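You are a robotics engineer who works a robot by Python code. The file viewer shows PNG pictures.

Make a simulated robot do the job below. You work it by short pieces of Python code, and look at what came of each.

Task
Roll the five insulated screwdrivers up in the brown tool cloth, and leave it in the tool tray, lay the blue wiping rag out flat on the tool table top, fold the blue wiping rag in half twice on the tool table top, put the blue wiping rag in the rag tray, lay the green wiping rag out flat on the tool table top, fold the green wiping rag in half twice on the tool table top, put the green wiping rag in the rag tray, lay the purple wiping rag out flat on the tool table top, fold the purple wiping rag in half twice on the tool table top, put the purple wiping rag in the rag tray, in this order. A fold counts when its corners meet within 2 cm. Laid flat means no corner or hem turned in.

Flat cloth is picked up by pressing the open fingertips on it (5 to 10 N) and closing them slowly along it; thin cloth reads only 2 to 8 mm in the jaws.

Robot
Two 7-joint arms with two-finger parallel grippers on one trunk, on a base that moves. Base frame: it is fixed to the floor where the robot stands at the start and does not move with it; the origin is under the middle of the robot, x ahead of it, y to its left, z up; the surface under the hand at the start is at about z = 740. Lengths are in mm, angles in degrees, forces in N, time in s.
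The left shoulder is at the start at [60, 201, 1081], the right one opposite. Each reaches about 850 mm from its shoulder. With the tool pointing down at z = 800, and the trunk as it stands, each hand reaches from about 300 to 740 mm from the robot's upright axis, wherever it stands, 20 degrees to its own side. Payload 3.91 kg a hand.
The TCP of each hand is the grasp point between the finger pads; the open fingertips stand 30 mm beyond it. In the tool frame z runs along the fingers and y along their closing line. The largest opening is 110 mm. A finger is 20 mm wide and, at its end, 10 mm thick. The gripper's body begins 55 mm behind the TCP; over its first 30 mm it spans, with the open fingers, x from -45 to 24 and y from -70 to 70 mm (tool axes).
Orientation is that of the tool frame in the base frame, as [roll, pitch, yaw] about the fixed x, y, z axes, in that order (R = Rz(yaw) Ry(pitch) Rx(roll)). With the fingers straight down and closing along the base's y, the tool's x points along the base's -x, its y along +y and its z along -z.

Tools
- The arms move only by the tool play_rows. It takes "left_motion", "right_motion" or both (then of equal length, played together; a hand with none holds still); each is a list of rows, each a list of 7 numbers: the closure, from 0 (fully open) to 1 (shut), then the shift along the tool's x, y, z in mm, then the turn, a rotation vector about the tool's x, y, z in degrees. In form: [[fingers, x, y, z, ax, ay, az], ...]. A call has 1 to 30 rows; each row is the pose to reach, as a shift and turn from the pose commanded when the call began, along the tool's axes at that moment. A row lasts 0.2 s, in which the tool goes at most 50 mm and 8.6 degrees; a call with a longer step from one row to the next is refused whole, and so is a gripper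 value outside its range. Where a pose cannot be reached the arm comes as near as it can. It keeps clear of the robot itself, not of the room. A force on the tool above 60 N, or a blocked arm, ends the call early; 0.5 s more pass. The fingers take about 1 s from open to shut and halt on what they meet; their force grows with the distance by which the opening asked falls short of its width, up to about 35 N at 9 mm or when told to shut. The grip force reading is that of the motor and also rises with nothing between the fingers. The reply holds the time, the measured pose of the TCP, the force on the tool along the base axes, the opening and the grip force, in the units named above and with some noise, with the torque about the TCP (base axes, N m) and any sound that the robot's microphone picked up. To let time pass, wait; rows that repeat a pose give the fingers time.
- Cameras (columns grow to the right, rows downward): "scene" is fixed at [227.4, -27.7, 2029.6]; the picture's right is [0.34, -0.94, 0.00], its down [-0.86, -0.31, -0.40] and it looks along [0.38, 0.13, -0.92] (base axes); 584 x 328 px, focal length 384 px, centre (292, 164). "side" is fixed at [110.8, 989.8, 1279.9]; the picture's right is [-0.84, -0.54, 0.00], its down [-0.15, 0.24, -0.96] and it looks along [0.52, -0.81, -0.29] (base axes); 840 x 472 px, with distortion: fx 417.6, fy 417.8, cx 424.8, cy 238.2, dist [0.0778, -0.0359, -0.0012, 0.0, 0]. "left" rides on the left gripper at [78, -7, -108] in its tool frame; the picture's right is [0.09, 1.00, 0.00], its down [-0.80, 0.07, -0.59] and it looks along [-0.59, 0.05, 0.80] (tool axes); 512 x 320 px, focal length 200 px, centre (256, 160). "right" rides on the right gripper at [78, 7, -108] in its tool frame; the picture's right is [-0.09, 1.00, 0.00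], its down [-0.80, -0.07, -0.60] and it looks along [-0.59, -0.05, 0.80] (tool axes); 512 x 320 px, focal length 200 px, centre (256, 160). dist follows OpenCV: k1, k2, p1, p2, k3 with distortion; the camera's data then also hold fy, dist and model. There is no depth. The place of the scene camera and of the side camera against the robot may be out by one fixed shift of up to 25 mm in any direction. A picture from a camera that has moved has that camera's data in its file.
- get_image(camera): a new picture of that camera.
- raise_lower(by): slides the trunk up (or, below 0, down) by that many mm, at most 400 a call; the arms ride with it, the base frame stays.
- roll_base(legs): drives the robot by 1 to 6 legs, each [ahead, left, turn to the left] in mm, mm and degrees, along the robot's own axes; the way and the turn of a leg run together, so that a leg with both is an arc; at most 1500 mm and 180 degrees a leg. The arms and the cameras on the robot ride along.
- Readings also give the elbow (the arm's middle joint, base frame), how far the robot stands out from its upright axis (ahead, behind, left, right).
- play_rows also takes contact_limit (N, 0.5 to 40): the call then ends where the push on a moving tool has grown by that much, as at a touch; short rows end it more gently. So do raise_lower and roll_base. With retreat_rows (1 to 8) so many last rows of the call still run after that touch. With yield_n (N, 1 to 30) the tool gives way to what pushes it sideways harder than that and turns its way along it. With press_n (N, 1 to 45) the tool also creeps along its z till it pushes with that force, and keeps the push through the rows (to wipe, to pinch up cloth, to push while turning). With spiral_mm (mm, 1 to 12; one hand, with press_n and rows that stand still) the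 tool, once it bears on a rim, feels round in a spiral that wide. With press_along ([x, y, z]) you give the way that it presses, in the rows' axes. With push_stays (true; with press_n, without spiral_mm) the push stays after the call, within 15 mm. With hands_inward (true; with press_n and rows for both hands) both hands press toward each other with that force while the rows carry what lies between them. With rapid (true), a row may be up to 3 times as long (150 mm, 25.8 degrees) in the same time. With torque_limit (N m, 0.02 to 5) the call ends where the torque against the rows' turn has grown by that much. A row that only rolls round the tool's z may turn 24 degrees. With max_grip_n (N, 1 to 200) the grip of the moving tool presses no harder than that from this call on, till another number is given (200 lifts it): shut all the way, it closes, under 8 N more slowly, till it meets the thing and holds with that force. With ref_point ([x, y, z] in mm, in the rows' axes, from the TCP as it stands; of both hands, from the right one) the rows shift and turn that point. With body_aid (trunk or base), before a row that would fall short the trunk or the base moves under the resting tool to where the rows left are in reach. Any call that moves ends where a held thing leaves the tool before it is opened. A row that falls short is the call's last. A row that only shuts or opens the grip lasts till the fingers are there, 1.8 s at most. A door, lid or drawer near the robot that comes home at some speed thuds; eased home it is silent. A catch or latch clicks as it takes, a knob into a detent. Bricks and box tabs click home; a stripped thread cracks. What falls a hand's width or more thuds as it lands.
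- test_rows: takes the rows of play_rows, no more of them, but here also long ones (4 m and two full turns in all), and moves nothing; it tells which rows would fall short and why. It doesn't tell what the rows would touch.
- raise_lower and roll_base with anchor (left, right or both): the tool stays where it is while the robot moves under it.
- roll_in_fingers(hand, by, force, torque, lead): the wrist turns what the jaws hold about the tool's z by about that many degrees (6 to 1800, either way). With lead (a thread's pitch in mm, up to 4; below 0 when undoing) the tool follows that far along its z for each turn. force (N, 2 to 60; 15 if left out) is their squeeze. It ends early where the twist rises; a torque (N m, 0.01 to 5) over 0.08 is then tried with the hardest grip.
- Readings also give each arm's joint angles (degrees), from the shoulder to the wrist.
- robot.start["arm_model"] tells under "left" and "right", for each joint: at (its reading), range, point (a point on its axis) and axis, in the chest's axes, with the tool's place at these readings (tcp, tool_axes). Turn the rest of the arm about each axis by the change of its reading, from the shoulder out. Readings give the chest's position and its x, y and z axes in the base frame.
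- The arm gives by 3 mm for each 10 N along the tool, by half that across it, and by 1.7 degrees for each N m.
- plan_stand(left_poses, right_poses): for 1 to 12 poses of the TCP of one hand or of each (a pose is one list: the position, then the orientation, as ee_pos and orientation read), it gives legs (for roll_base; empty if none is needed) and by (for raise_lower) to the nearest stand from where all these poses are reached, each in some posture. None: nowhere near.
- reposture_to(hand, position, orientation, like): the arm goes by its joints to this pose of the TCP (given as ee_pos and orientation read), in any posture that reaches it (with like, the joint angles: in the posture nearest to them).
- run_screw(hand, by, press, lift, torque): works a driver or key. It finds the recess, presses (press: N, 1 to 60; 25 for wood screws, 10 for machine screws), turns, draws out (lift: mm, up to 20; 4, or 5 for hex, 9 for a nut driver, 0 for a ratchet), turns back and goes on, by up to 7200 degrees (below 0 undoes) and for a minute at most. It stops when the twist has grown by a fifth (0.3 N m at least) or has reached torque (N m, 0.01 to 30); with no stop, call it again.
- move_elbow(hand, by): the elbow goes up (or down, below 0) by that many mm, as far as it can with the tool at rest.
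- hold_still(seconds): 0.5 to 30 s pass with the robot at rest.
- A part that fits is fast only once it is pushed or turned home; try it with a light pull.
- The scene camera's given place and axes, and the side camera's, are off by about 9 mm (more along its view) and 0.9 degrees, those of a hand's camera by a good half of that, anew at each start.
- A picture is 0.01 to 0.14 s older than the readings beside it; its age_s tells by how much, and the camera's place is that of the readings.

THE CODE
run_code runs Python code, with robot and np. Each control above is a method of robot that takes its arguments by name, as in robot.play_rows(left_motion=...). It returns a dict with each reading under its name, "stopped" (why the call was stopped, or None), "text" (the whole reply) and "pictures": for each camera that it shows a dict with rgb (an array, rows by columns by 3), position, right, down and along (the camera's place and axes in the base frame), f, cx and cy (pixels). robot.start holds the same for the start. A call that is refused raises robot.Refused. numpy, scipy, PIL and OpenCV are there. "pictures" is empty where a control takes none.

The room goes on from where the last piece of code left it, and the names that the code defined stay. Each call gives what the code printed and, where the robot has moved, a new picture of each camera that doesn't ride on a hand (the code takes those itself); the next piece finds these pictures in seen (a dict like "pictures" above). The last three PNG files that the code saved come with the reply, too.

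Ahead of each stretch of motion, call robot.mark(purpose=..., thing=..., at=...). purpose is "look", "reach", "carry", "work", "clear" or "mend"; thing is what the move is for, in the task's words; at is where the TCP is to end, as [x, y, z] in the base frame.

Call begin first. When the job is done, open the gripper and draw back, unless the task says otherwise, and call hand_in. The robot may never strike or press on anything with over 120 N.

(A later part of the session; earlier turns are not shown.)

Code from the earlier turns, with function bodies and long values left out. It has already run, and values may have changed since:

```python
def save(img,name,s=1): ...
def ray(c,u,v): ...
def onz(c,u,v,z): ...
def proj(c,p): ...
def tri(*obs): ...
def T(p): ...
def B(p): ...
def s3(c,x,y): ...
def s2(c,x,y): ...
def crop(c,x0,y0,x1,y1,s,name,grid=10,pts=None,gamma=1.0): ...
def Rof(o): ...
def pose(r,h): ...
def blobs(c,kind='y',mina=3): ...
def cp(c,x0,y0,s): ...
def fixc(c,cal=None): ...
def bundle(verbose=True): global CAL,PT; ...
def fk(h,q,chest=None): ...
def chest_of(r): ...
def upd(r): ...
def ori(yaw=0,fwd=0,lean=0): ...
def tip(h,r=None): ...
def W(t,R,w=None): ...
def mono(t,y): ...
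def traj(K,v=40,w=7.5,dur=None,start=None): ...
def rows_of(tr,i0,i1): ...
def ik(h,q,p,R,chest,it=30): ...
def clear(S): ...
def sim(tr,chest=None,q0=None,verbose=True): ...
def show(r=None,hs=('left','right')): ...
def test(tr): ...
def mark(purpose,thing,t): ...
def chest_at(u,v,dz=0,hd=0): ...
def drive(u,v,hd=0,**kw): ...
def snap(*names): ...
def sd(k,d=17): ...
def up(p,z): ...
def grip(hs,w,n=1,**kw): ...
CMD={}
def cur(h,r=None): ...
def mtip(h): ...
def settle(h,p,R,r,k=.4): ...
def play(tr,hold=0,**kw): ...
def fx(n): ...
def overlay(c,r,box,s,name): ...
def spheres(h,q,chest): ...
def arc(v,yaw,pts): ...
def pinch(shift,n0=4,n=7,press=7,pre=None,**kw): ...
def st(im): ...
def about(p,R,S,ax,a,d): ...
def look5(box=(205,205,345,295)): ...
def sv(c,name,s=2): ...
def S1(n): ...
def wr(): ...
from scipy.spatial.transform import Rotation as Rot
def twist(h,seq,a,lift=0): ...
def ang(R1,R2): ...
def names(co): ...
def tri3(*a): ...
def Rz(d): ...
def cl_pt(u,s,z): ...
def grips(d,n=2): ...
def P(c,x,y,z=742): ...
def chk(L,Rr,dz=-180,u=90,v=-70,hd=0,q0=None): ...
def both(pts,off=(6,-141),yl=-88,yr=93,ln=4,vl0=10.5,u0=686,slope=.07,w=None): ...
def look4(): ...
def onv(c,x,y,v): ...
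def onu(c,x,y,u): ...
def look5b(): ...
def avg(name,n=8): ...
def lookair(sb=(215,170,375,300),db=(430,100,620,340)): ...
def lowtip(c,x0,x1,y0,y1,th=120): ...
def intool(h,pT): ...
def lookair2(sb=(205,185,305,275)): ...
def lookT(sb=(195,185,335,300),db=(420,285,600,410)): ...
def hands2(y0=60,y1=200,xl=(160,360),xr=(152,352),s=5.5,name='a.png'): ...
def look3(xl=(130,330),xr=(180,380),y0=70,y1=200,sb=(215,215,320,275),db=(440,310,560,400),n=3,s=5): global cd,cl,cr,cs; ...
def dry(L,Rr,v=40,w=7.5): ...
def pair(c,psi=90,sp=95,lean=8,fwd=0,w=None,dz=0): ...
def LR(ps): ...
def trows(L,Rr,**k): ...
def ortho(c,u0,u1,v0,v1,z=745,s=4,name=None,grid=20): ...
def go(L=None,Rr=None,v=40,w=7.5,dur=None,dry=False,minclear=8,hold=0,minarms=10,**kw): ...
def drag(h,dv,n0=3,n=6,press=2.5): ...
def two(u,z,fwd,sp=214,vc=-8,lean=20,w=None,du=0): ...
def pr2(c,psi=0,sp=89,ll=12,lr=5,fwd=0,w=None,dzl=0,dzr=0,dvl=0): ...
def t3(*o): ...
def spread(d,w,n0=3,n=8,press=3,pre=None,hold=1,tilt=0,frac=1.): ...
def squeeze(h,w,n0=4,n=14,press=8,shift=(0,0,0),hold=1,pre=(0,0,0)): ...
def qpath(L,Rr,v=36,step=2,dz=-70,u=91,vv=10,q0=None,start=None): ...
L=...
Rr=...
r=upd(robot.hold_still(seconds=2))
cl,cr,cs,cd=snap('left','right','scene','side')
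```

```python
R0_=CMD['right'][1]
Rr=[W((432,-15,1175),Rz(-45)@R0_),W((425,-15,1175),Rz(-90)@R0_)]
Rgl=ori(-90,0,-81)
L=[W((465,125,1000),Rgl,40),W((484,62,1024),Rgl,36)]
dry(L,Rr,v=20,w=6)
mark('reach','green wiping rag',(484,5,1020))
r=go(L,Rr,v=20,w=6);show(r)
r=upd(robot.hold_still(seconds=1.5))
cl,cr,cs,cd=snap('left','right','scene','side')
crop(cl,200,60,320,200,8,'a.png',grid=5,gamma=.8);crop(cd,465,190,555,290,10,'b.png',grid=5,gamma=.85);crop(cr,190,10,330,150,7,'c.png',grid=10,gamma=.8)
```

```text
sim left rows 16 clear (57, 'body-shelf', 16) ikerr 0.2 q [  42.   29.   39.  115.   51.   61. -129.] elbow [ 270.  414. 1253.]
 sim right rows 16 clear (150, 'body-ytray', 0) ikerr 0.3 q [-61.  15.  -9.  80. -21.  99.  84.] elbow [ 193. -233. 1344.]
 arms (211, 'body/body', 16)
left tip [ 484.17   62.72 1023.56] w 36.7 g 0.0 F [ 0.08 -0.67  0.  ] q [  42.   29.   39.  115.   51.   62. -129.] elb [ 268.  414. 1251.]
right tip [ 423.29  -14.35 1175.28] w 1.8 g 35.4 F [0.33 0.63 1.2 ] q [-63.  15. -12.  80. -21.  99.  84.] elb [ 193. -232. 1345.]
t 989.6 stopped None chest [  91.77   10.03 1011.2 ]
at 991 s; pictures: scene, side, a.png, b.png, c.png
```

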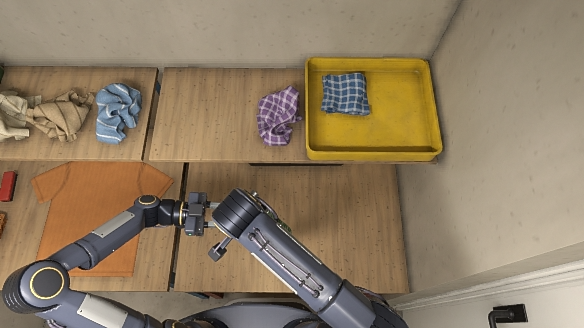

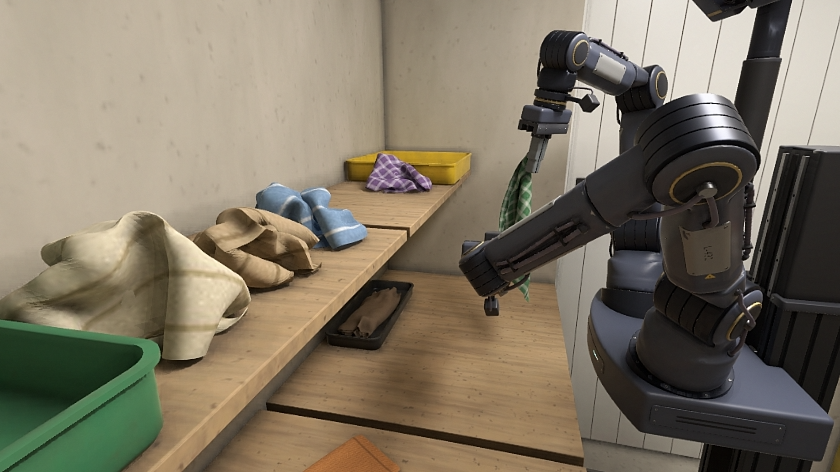

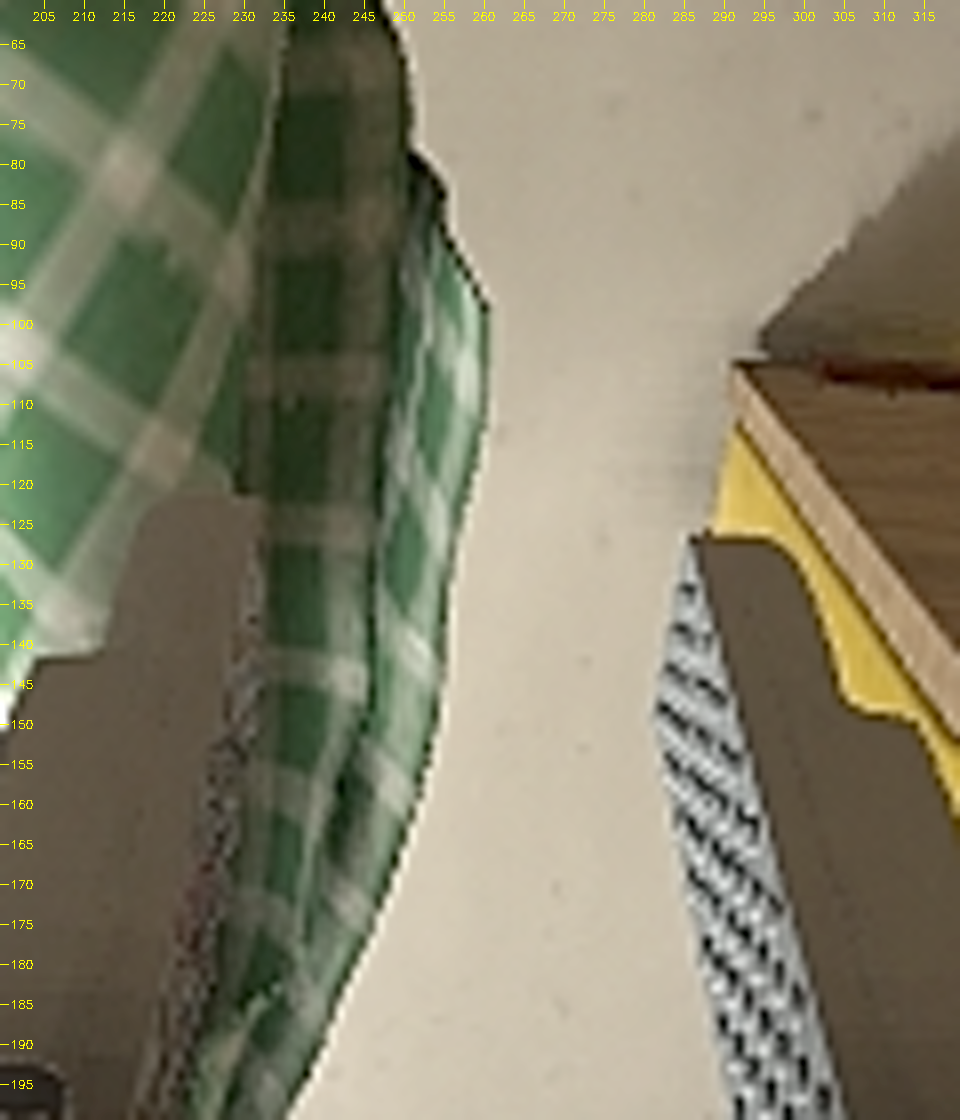

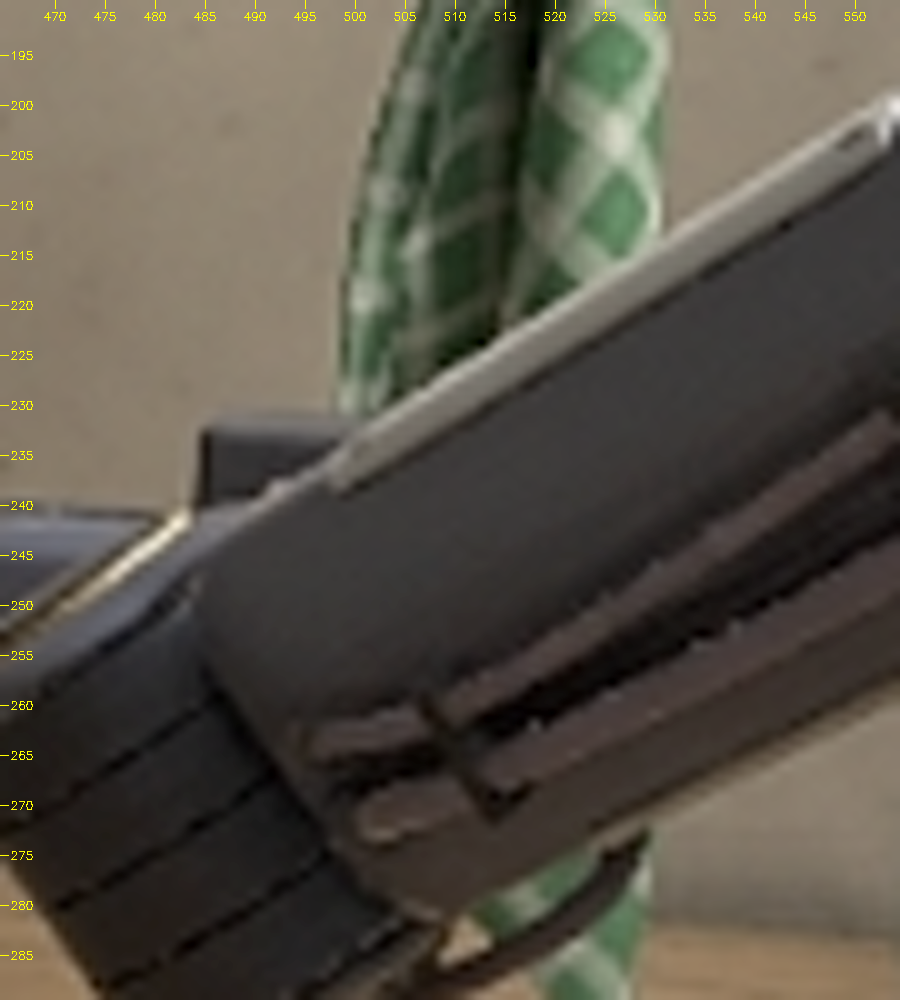

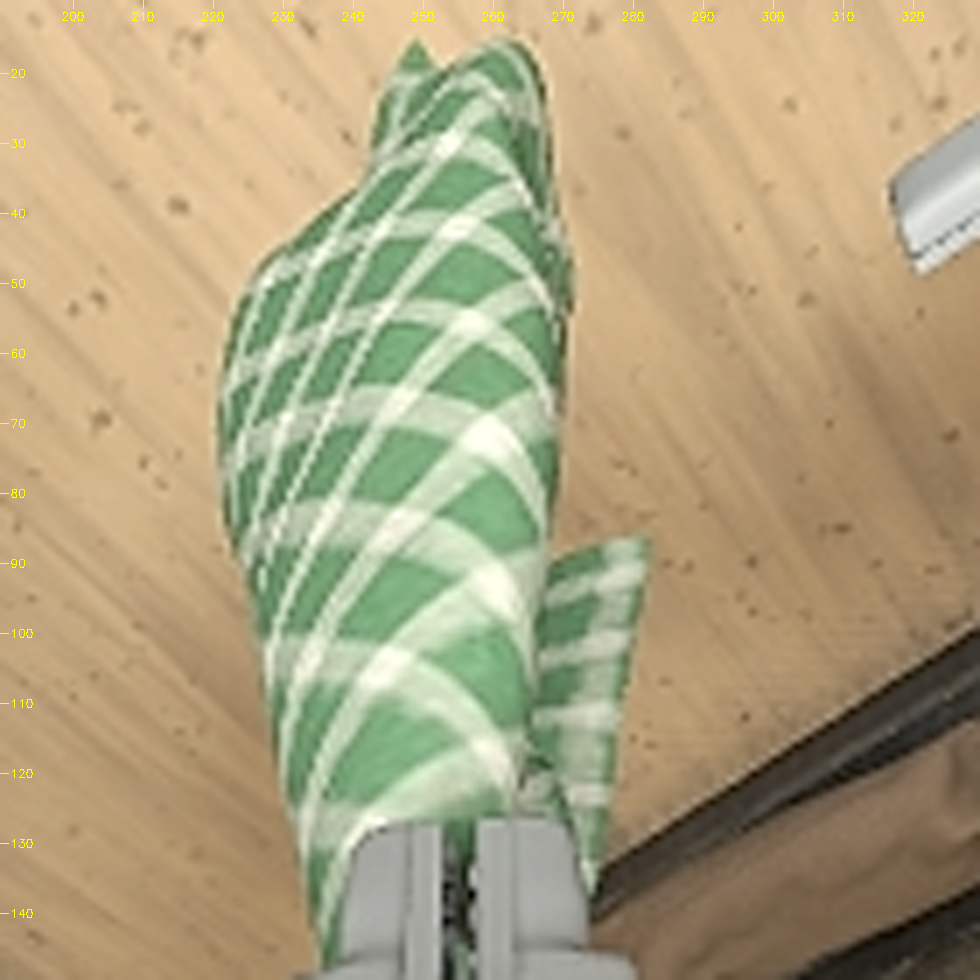

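```python
c1=t3((cl,260.5,98),(cr,282.5,86.5));print(c1);tp=tip('left');print('rel',Rgl.T@(c1[0]-tp))
print(t3((cl,257,122),(cr,279.5,102)))
```

```text
(array([ 486.6,   -4.5, 1007.5]), [0.2, 0.2])
rel [ 5.68  2.53 68.52]
(array([ 486.9,  -15.8, 1036.4]), [1.3, 1.3])
at 991 s; pictures: none, as the robot has not moved
```

```python
tg=c1[0]+24*Rgl[:,2]-10*Rgl[:,0]
r=go([W(tg-40*Rgl[:,2],Rgl,32),W(tg,Rgl,30)],None,v=[24,16])
r=grips({'left':0.7},n=3);show(r)
cl,cr,cs,cd=snap('left','right','scene','side')
crop(cl,190,60,330,200,7,'a.png',grid=5,gamma=.8);crop(cr,190,10,360,150,6,'c.png',grid=10,gamma=.8)
```

```text
left tip [ 487.92  -31.12 1013.46] w 2.0 g 34.7 F [-0.13 -0.38 -0.6 ] q [  30.   37.   43.  117.   58.   44. -132.] elb [ 325.  400. 1228.]
right tip [ 423.3   -14.03 1174.98] w 1.8 g 35.1 F [ 0.67  0.08 -0.6 ] q [-63.  15. -12.  80. -21.  99.  84.] elb [ 189. -232. 1341.]
t 994.6 stopped None chest [  91.86    9.99 1011.2 ]
at 995 s; pictures: scene, side, a.png, c.png
```

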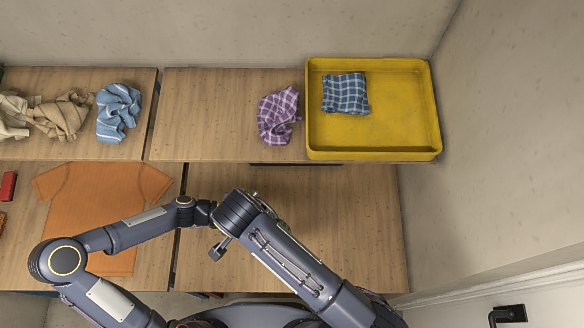

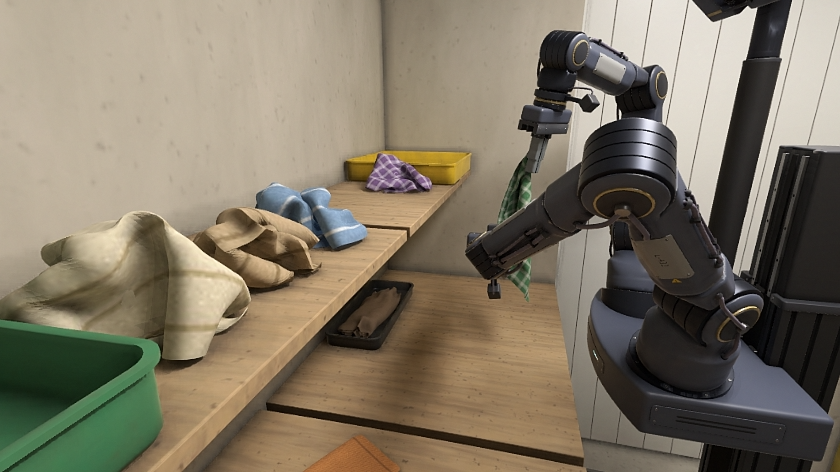

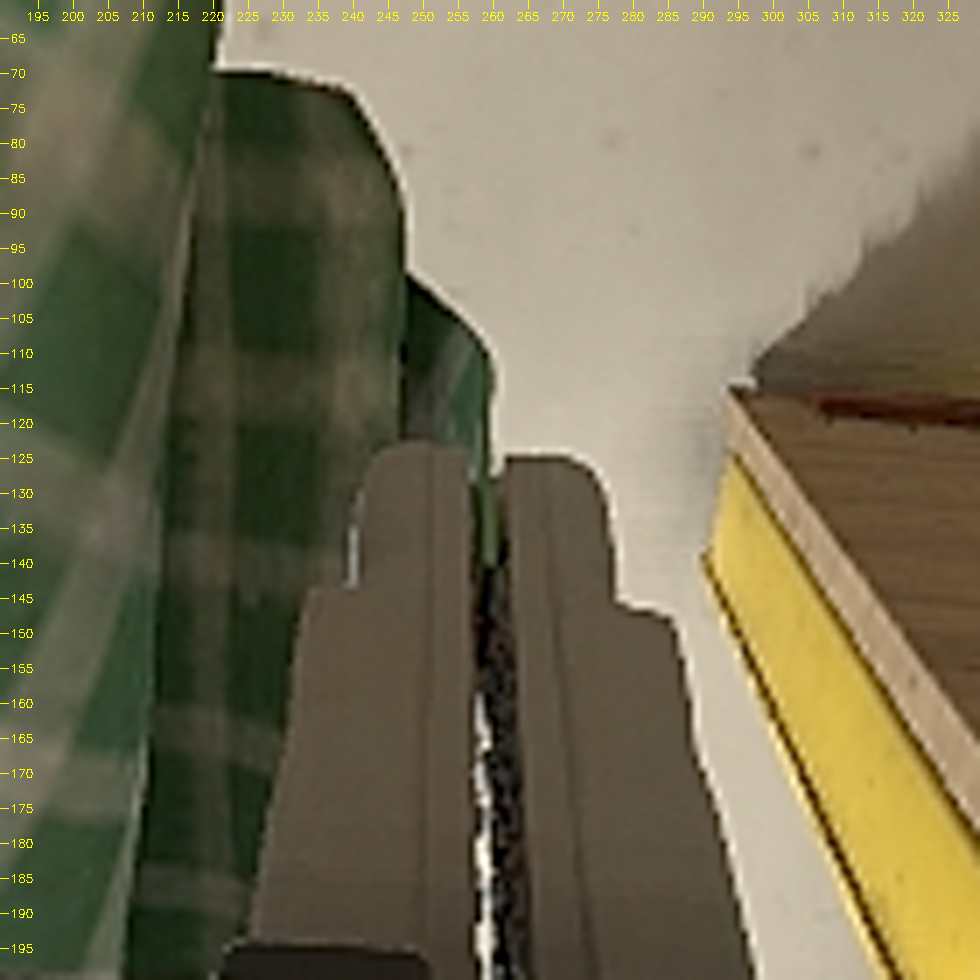

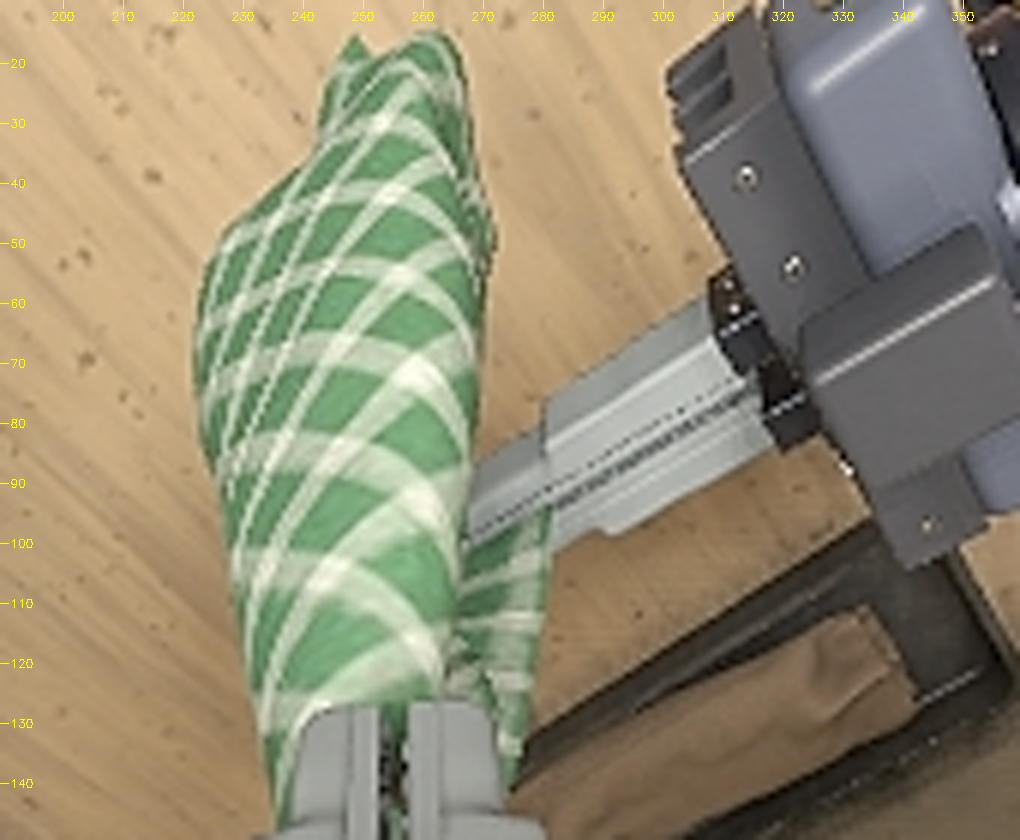

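```python
def two2(u,z,fwd,sp=210,vc=-8,ll=20,lr=5,w=None,du=0,dz=0):
    f=Rot.from_euler('y',-fwd,degrees=True).as_matrix()
    return W((u+du/2,vc+sp/2,z+dz/2),f@ori(-90,0,-ll),w),W((u-du/2,vc-sp/2,z-dz/2),f@ori(90,0,lr),w)
e=two2(410,1012,2,sp=205)
L=[W((490,10,1020),ori(-90,0,-74)),W((470,50,1030),ori(-90,0,-58)),W((435,78,1028),ori(-90,0,-38)),e[0]]
Rr=[W((425,-35,1160),ori(3,9,0)),W((420,-65,1115),ori(45,6,3)),W((412,-95,1058),ori(78,3,5)),e[1]]
qpath(L,Rr,v=28,step=4);dry(L,Rr,v=28)
```

```text
l 0 [ 487.  -30. 1014.] e0 [  30   37   43  117   58   44 -132] (60, 'body-shelf')
l 4 [ 489.   -6. 1017.] e0 [  31   32   41  116   54   48 -126] (53, 'body-shelf')
l 8 [ 486.   25. 1024.] e0 [  31   23   38  115   47   53 -117] (46, 'body-shelf')
l 12 [ 468.   53. 1030.] e0 [  28   13   35  114   36   56 -105] (59, 'body-shelf')
l 16 [ 435.   78. 1028.] e0 [ 22   3  35 115  19  60 -87] (92, 'body-shelf')
l 19 [ 410.   94. 1012.] e0 [ 16  -1  39 118   0  61 -67] (121, 'body-shelf')
r 0 [ 424.  -15. 1175.] e0 [-63  15 -12  80 -21  99  83] (205, 'upper-wallR')
r 4 [ 425.  -26. 1167.] e0 [-59  12 -10  84 -20  95  60] (190, 'upper-wallR')
r 8 [ 424.  -45. 1148.] e0 [-55   8  -8  89 -18  91  28] (166, 'body-ytray')
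r 12 [ 419.  -67. 1111.] e0 [-50   4  -9  98 -16  85  -6] (133, 'body-ytray')
r 16 [ 412.  -95. 1059.] e0 [-45   1 -11 108 -14  78 -41] (119, 'body-ytray')
r 19 [ 410. -110. 1012.] e0 [-42   1 -14 115 -15  70 -56] (120, 'body-ytray')
 sim left rows 19 clear (46, 'body-shelf', 7) ikerr 0.3 q [ 16.  -0.  40. 117.  -0.  61. -67.] elbow [ 147.  326. 1328.]
 sim right rows 19 clear (119, 'body-ytray', 16) ikerr 0.3 q [-43.   1. -15. 115. -15.  70. -56.] elbow [ 156. -305. 1329.]
 arms (151, 'body/body', 11)
at 995 s; pictures: none, as the robot has not moved
```

```python
mark('work','green wiping rag',(410,-8,1042))
r=go(L,Rr,v=28);show(r)
r=upd(robot.hold_still(seconds=1))
cl,cr,cs,cd=lookair(db=(450,170,640,380))
```

```text
left tip [ 409.62   91.61 1011.18] w 2.0 g 35.2 F [-0.63  0.01  0.3 ] q [ 15.   0.  39. 118.  -1.  61. -66.] elb [ 150.  327. 1326.]
right tip [ 410.42 -110.16 1010.24] w 1.8 g 35.2 F [ 0.11  0.91 -1.  ] q [-41.   1. -12. 116. -15.  69. -56.] elb [ 154. -304. 1331.]
t 999.1 stopped None chest [  91.57    9.78 1011.2 ]
at 1002 s; pictures: scene, side, a.png, b.png, c.png
```

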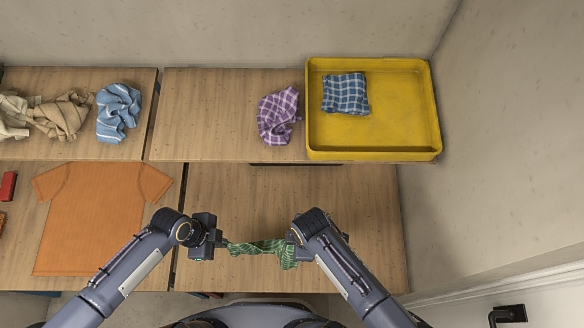

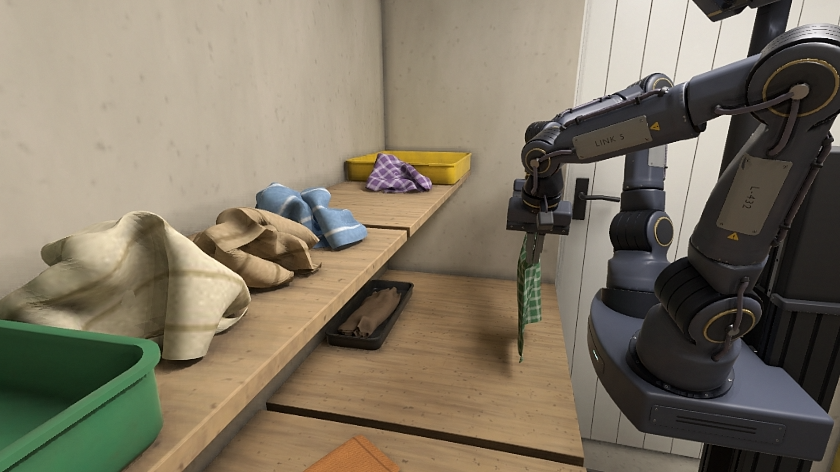

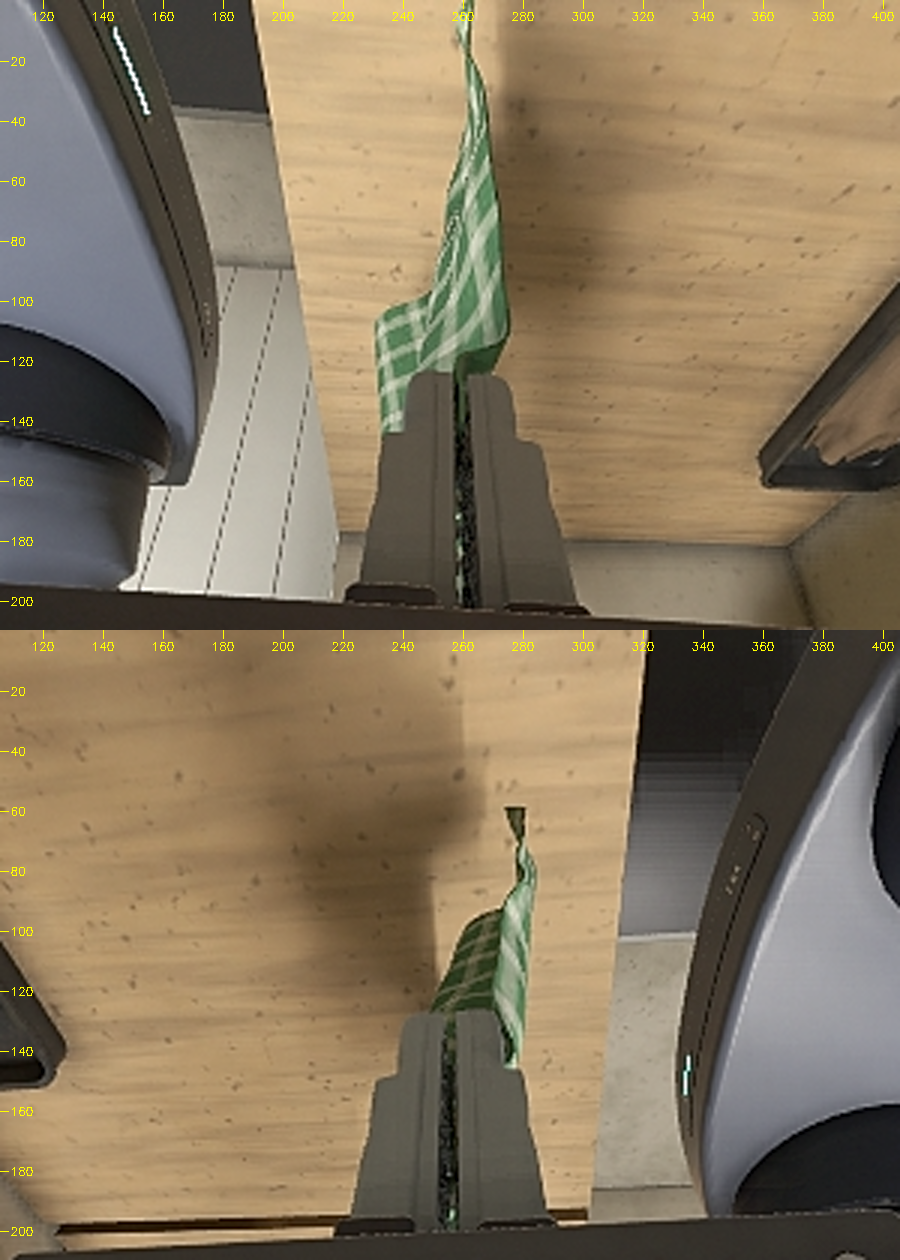

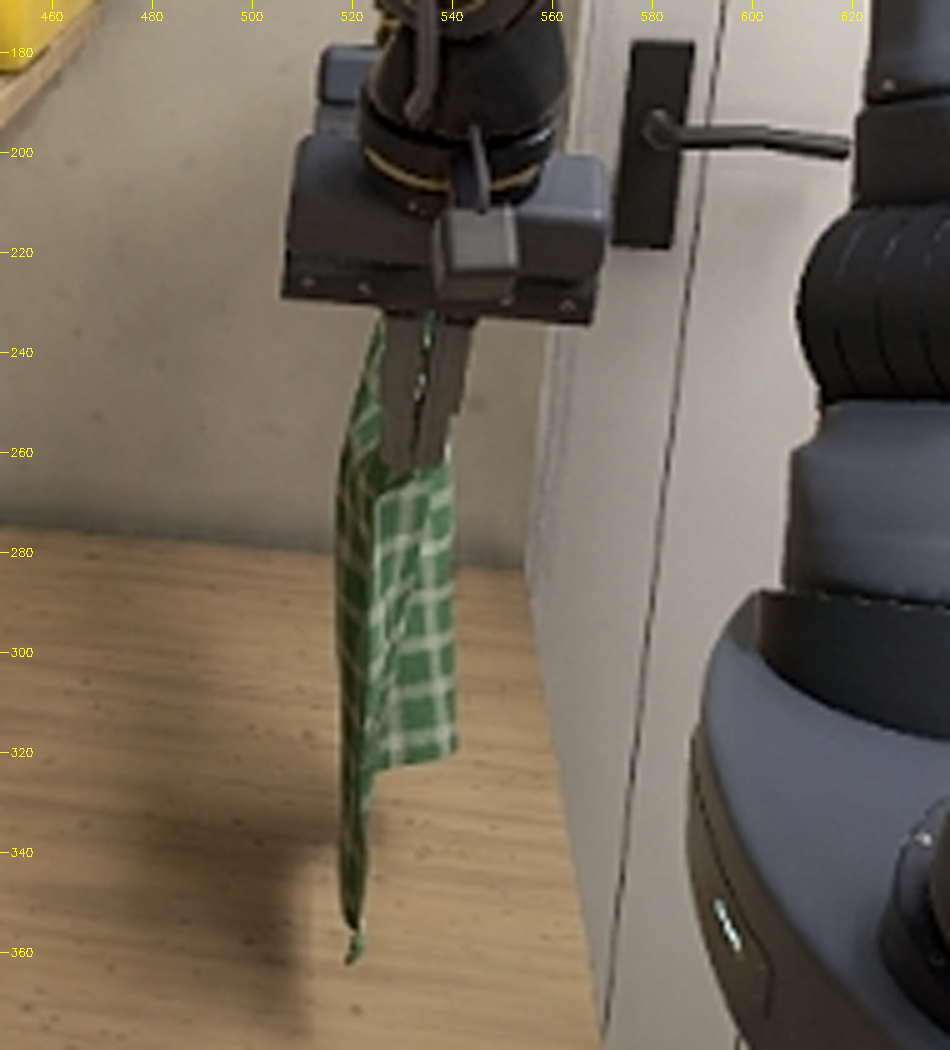

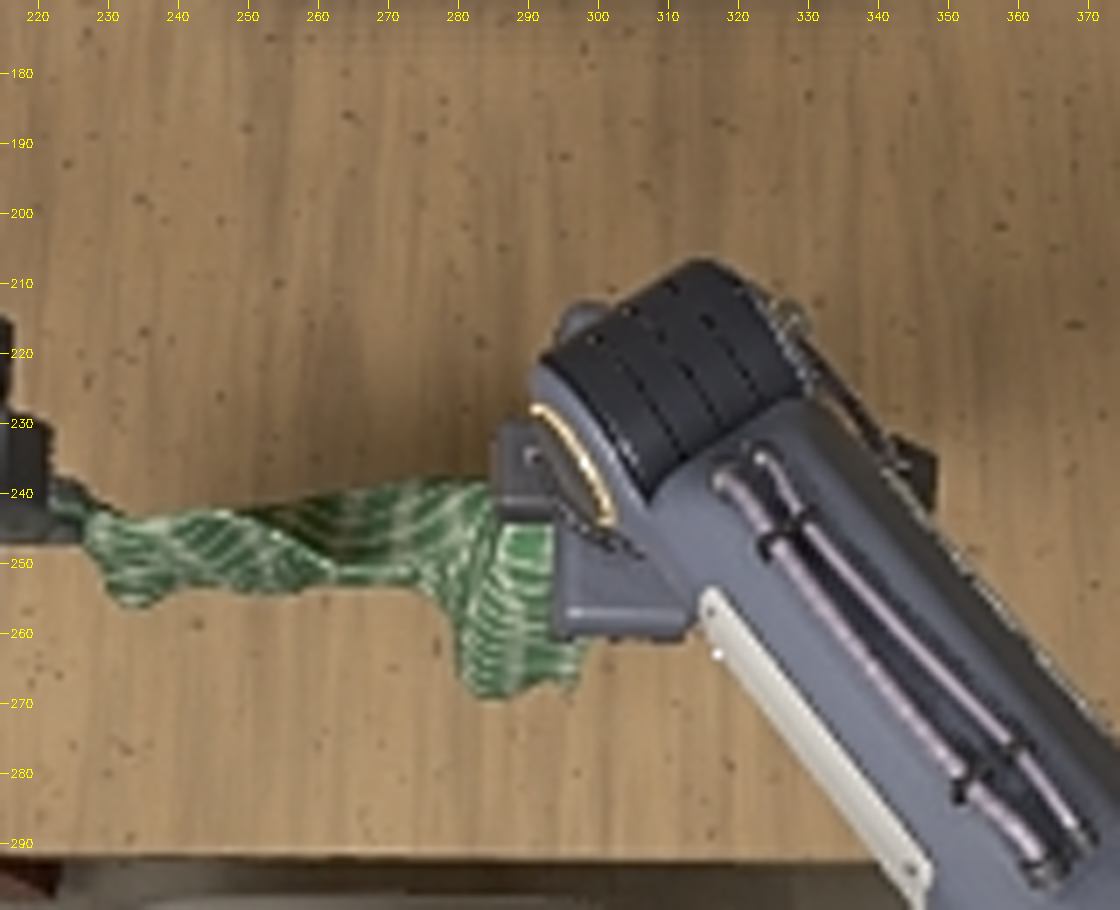

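```python
e=two2(406,1000,2,sp=217,ll=18,lr=-12)
dry([e[0]],[e[1]],v=14,w=5)
r=go([e[0]],[e[1]],v=14,w=5);show(r)
r=upd(robot.hold_still(seconds=0.7))
cl,cr,cs,cd=lookair(db=(450,170,640,380))
```

```text
sim left rows 5 clear (121, 'body-shelf', 0) ikerr 0.0 q [ 16.  -0.  39. 119.  -3.  60. -66.] elbow [ 147.  326. 1328.]
 sim right rows 5 clear (119, 'body-ytray', 0) ikerr 0.2 q [-46.   9.  -9. 114. -26.  77. -43.] elbow [ 188. -272. 1337.]
 arms (142, 'body/flange', 5)
left tip [406.13 100.54 999.39] w 2.0 g 34.9 F [-0.03 -0.09 -0.8 ] q [ 15.  -0.  39. 120.  -3.  60. -66.] elb [ 148.  325. 1329.]
right tip [ 405.9  -115.4  1000.86] w 1.8 g 35.4 F [-0.34  0.23  0.5 ] q [-46.   8.  -9. 114. -26.  77. -43.] elb [ 188. -272. 1339.]
t 1003.0 stopped None chest [  91.61    9.87 1011.2 ]
at 1004 s; pictures: scene, side, a.png, b.png, c.png
```

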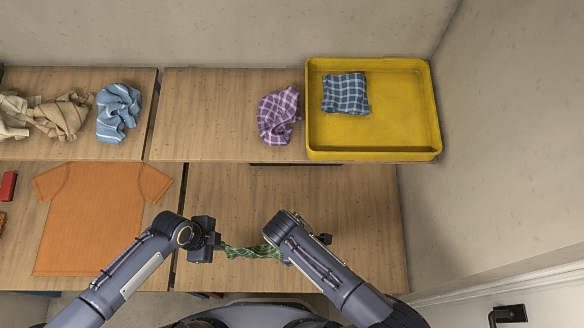

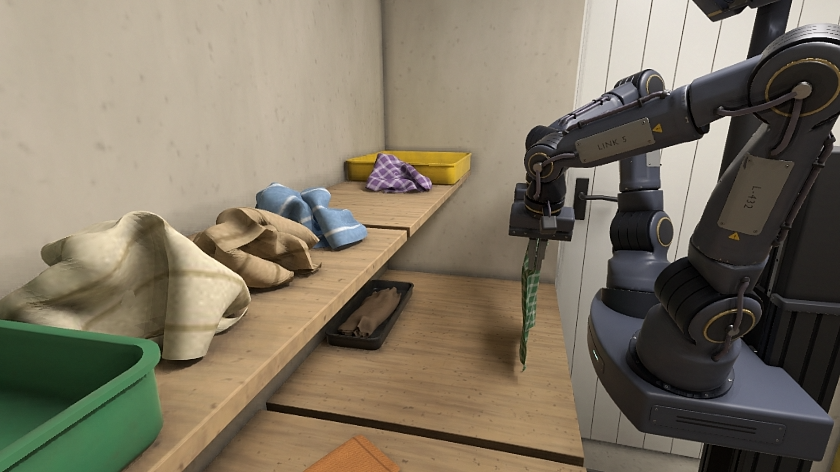

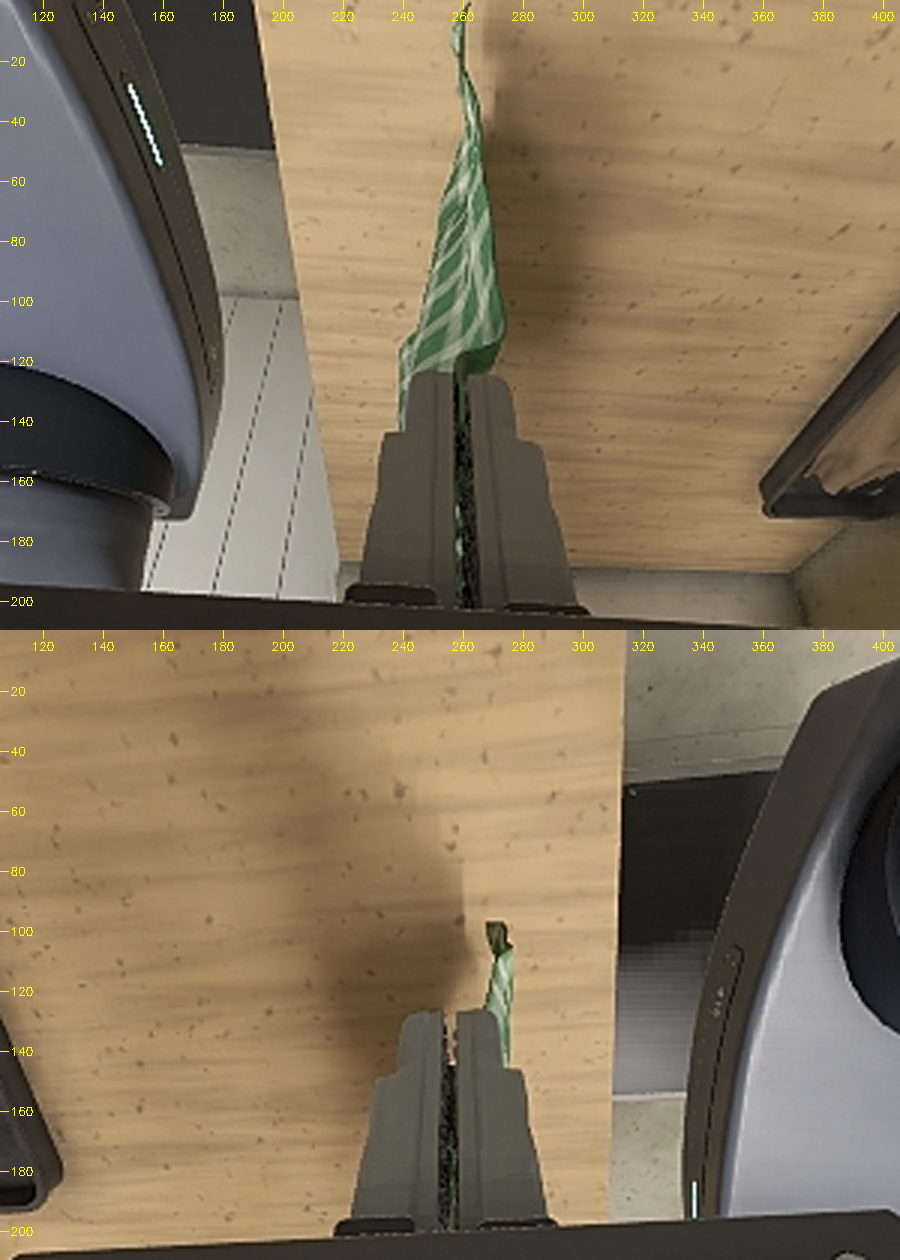

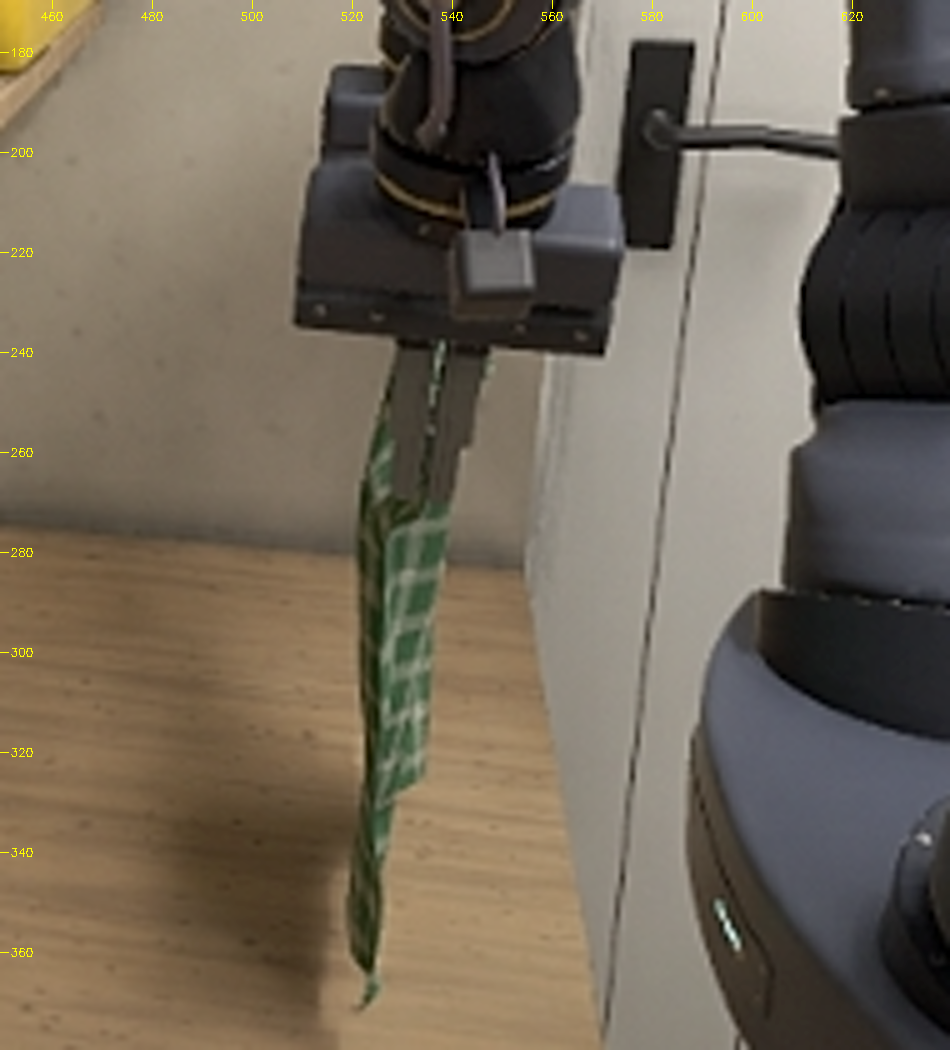

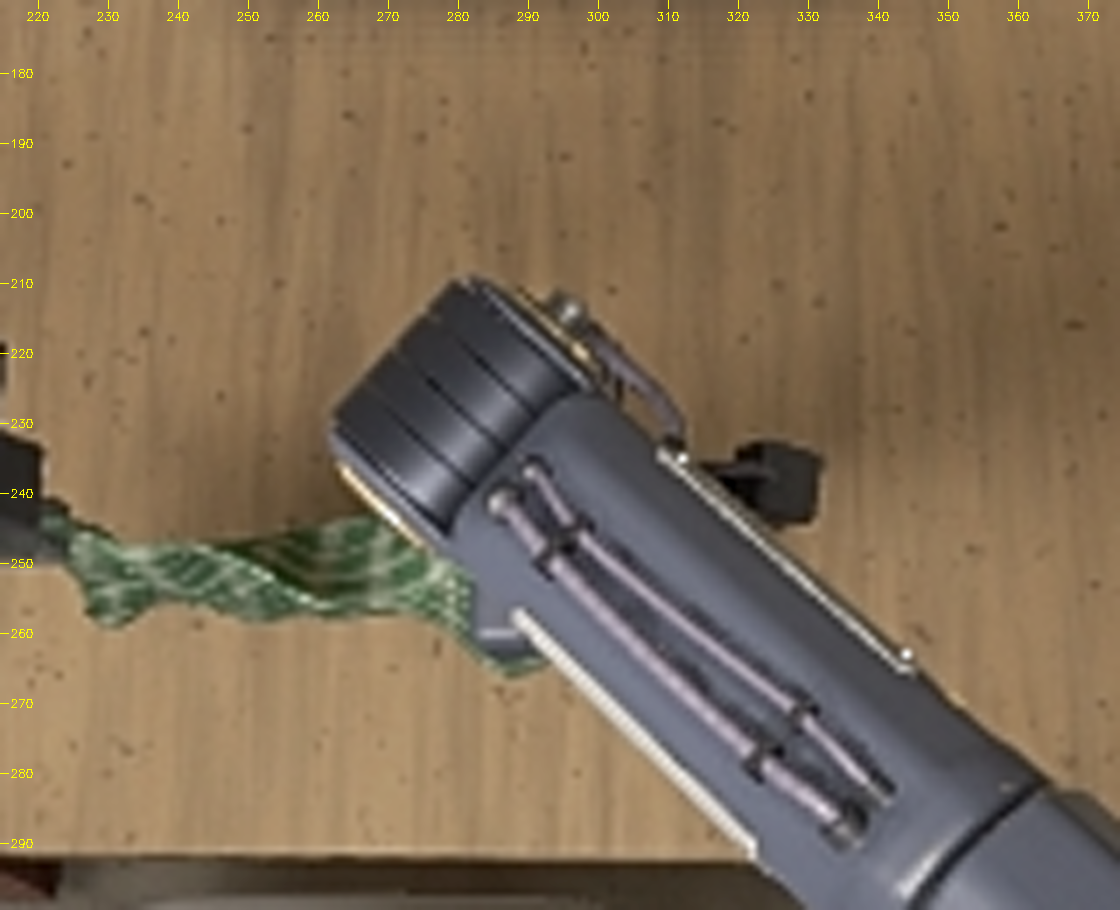

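```python
wp=[(380,992,0),(404,970,3),(455,925,9),(520,860,16),(578,798,18),(606,765,14),(620,752,10)]
ps=[two2(u,z,f,sp=217,ll=16,lr=-10) for u,z,f in wp];L,Rr=LR(ps)
q=qpath(L,Rr,v=24,step=3);dry(L,Rr,v=24)
for u in(610,620,630):
    for ln in(12,20):
        a=two(u,743,0,sp=215,lean=ln);print(u,ln);chk([a[0]],[a[1]],dz=-70,u=91,v=10,q0=q)
```

```text
l 0 [ 406.  101. 1000.] e0 [ 16   0  39 120  -3  60 -66] (125, 'body-shelf')
l 3 [403. 100. 971.] e0 [ 15   2  40 124  -7  54 -62] (131, 'body-shelf')
l 6 [456. 100. 924.] e0 [ 14  13  36 124 -22  41 -55] (103, 'body-shelf')
l 9 [505. 100. 875.] e0 [ 10  24  27 123 -39  28 -46] (102, 'body-shelf')
l 12 [552. 100. 825.] e0 [  6  35  18 117 -50  21 -42] (88, 'wrist-shelf')
l 15 [598. 100. 773.] e0 [  8  47  17 106 -51  21 -45] (73, 'fore-shelf')
l 17 [620. 100. 752.] e0 [ 12  54  22  96 -47  31 -52] (54, 'fore-shelf')
r 0 [ 406. -116. 1000.] e0 [-46   9  -9 114 -26  77 -43] (125, 'body-shelf')
r 3 [ 403. -116.  971.] e0 [-44   9  -9 119 -26  69 -42] (131, 'body-shelf')
r 6 [ 456. -116.  924.] e0 [-41  18 -13 120 -34  55 -39] (103, 'body-shelf')
r 9 [ 505. -116.  875.] e0 [-39  28 -17 119 -42  40 -33] (104, 'body-shelf')
r 12 [ 552. -116.  825.] e0 [-35  39 -19 114 -47  31 -30] (87, 'wrist-shelf')
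r 15 [ 598. -116.  773.] e0 [-28  50 -17 103 -45  29 -33] (70, 'fore-shelf')
r 17 [ 620. -116.  752.] e0 [-20  55 -11  93 -41  36 -42] (46, 'fore-shelf')
 sim left rows 17 clear (55, 'fore-shelf', 17) ikerr 0.2 q [ 12.  54.  23.  96. -46.  31. -53.] elbow [ 416.  333. 1180.]
 sim right rows 17 clear (46, 'fore-shelf', 17) ikerr 0.2 q [-20.  55. -11.  94. -41.  36. -42.] elbow [ 411. -167. 1226.]
 arms (142, 'body/flange', 0)
610 12
 l [610. 100. 743.] e0 (39, 'fore-shelf') [ 10  58  24  89 -42  45 -54] r [ 610. -116.  743.] e0 (36, 'fore-shelf') [  5  54  10  89 -26  40 -69]
610 20
 l [610. 100. 743.] e0 (49, 'fore-shelf') [ 18  59  29  89 -39  42 -61] r [ 610. -116.  743.] e0 (44, 'fore-shelf') [ 14  54  17  89 -22  40 -77]
620 12
 l [620. 100. 743.] e0 (35, 'fore-shelf') [ 10  59  24  86 -42  46 -55] r [ 620. -116.  743.] e0 (31, 'fore-shelf') [  5  55  10  87 -25  42 -70]
620 20
 l [620. 100. 743.] e0 (45, 'fore-shelf') [ 18  60  30  87 -38  44 -62] r [ 620. -116.  743.] e0 (40, 'fore-shelf') [ 14  55  17  87 -22  41 -77]
630 12
 l [630. 100. 743.] e0 (31, 'fore-shelf') [ 10  60  24  83 -41  47 -56] r [ 630. -116.  743.] e0 (26, 'fore-shelf') [  5  56  11  84 -25  43 -71]
630 20
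 l [630. 100. 743.] e0 (42, 'fore-shelf') [ 17  61  30  84 -38  45 -63] r [ 630. -116.  743.] e0 (36, 'fore-shelf') [ 13  56  17  84 -21  42 -78]
at 1004 s; pictures: none, as the robot has not moved
```

```python
wp=[(411,988,2),(438,966,5),(484,922,11),(543,857,16),(594,799,17),(621,766,14),(633,752,10)]
ps=[two2(u,z,f,sp=217,ll=16,lr=-10) for u,z,f in wp];L,Rr=LR(ps)
mark('work','green wiping rag',(628,-8,781))
r=go(L,Rr,v=[16,22,24,24,22,18,12]);show(r)
look3(xl=(100,400),xr=(110,410),y0=60,y1=210,s=3.8,sb=(215,170,335,280),db=(400,300,560,400))
```

```text
left tip [630.61 100.53 751.7 ] w 2.0 g 35.0 F [-1.06 -0.58 -0.4 ] q [ 10.  54.  21.  94. -44.  31. -55.] elb [ 419.  326. 1179.]
right tip [ 632.09 -115.99  752.3 ] w 1.8 g 35.2 F [ 0.62 -0.64 -0.4 ] q [-21.  56. -13.  91. -37.  36. -46.] elb [ 413. -159. 1224.]
t 1008.3 stopped None chest [  91.12   10.89 1012.7 ]
at 1009 s; pictures: scene, side, a.png, b.png, c.png
```

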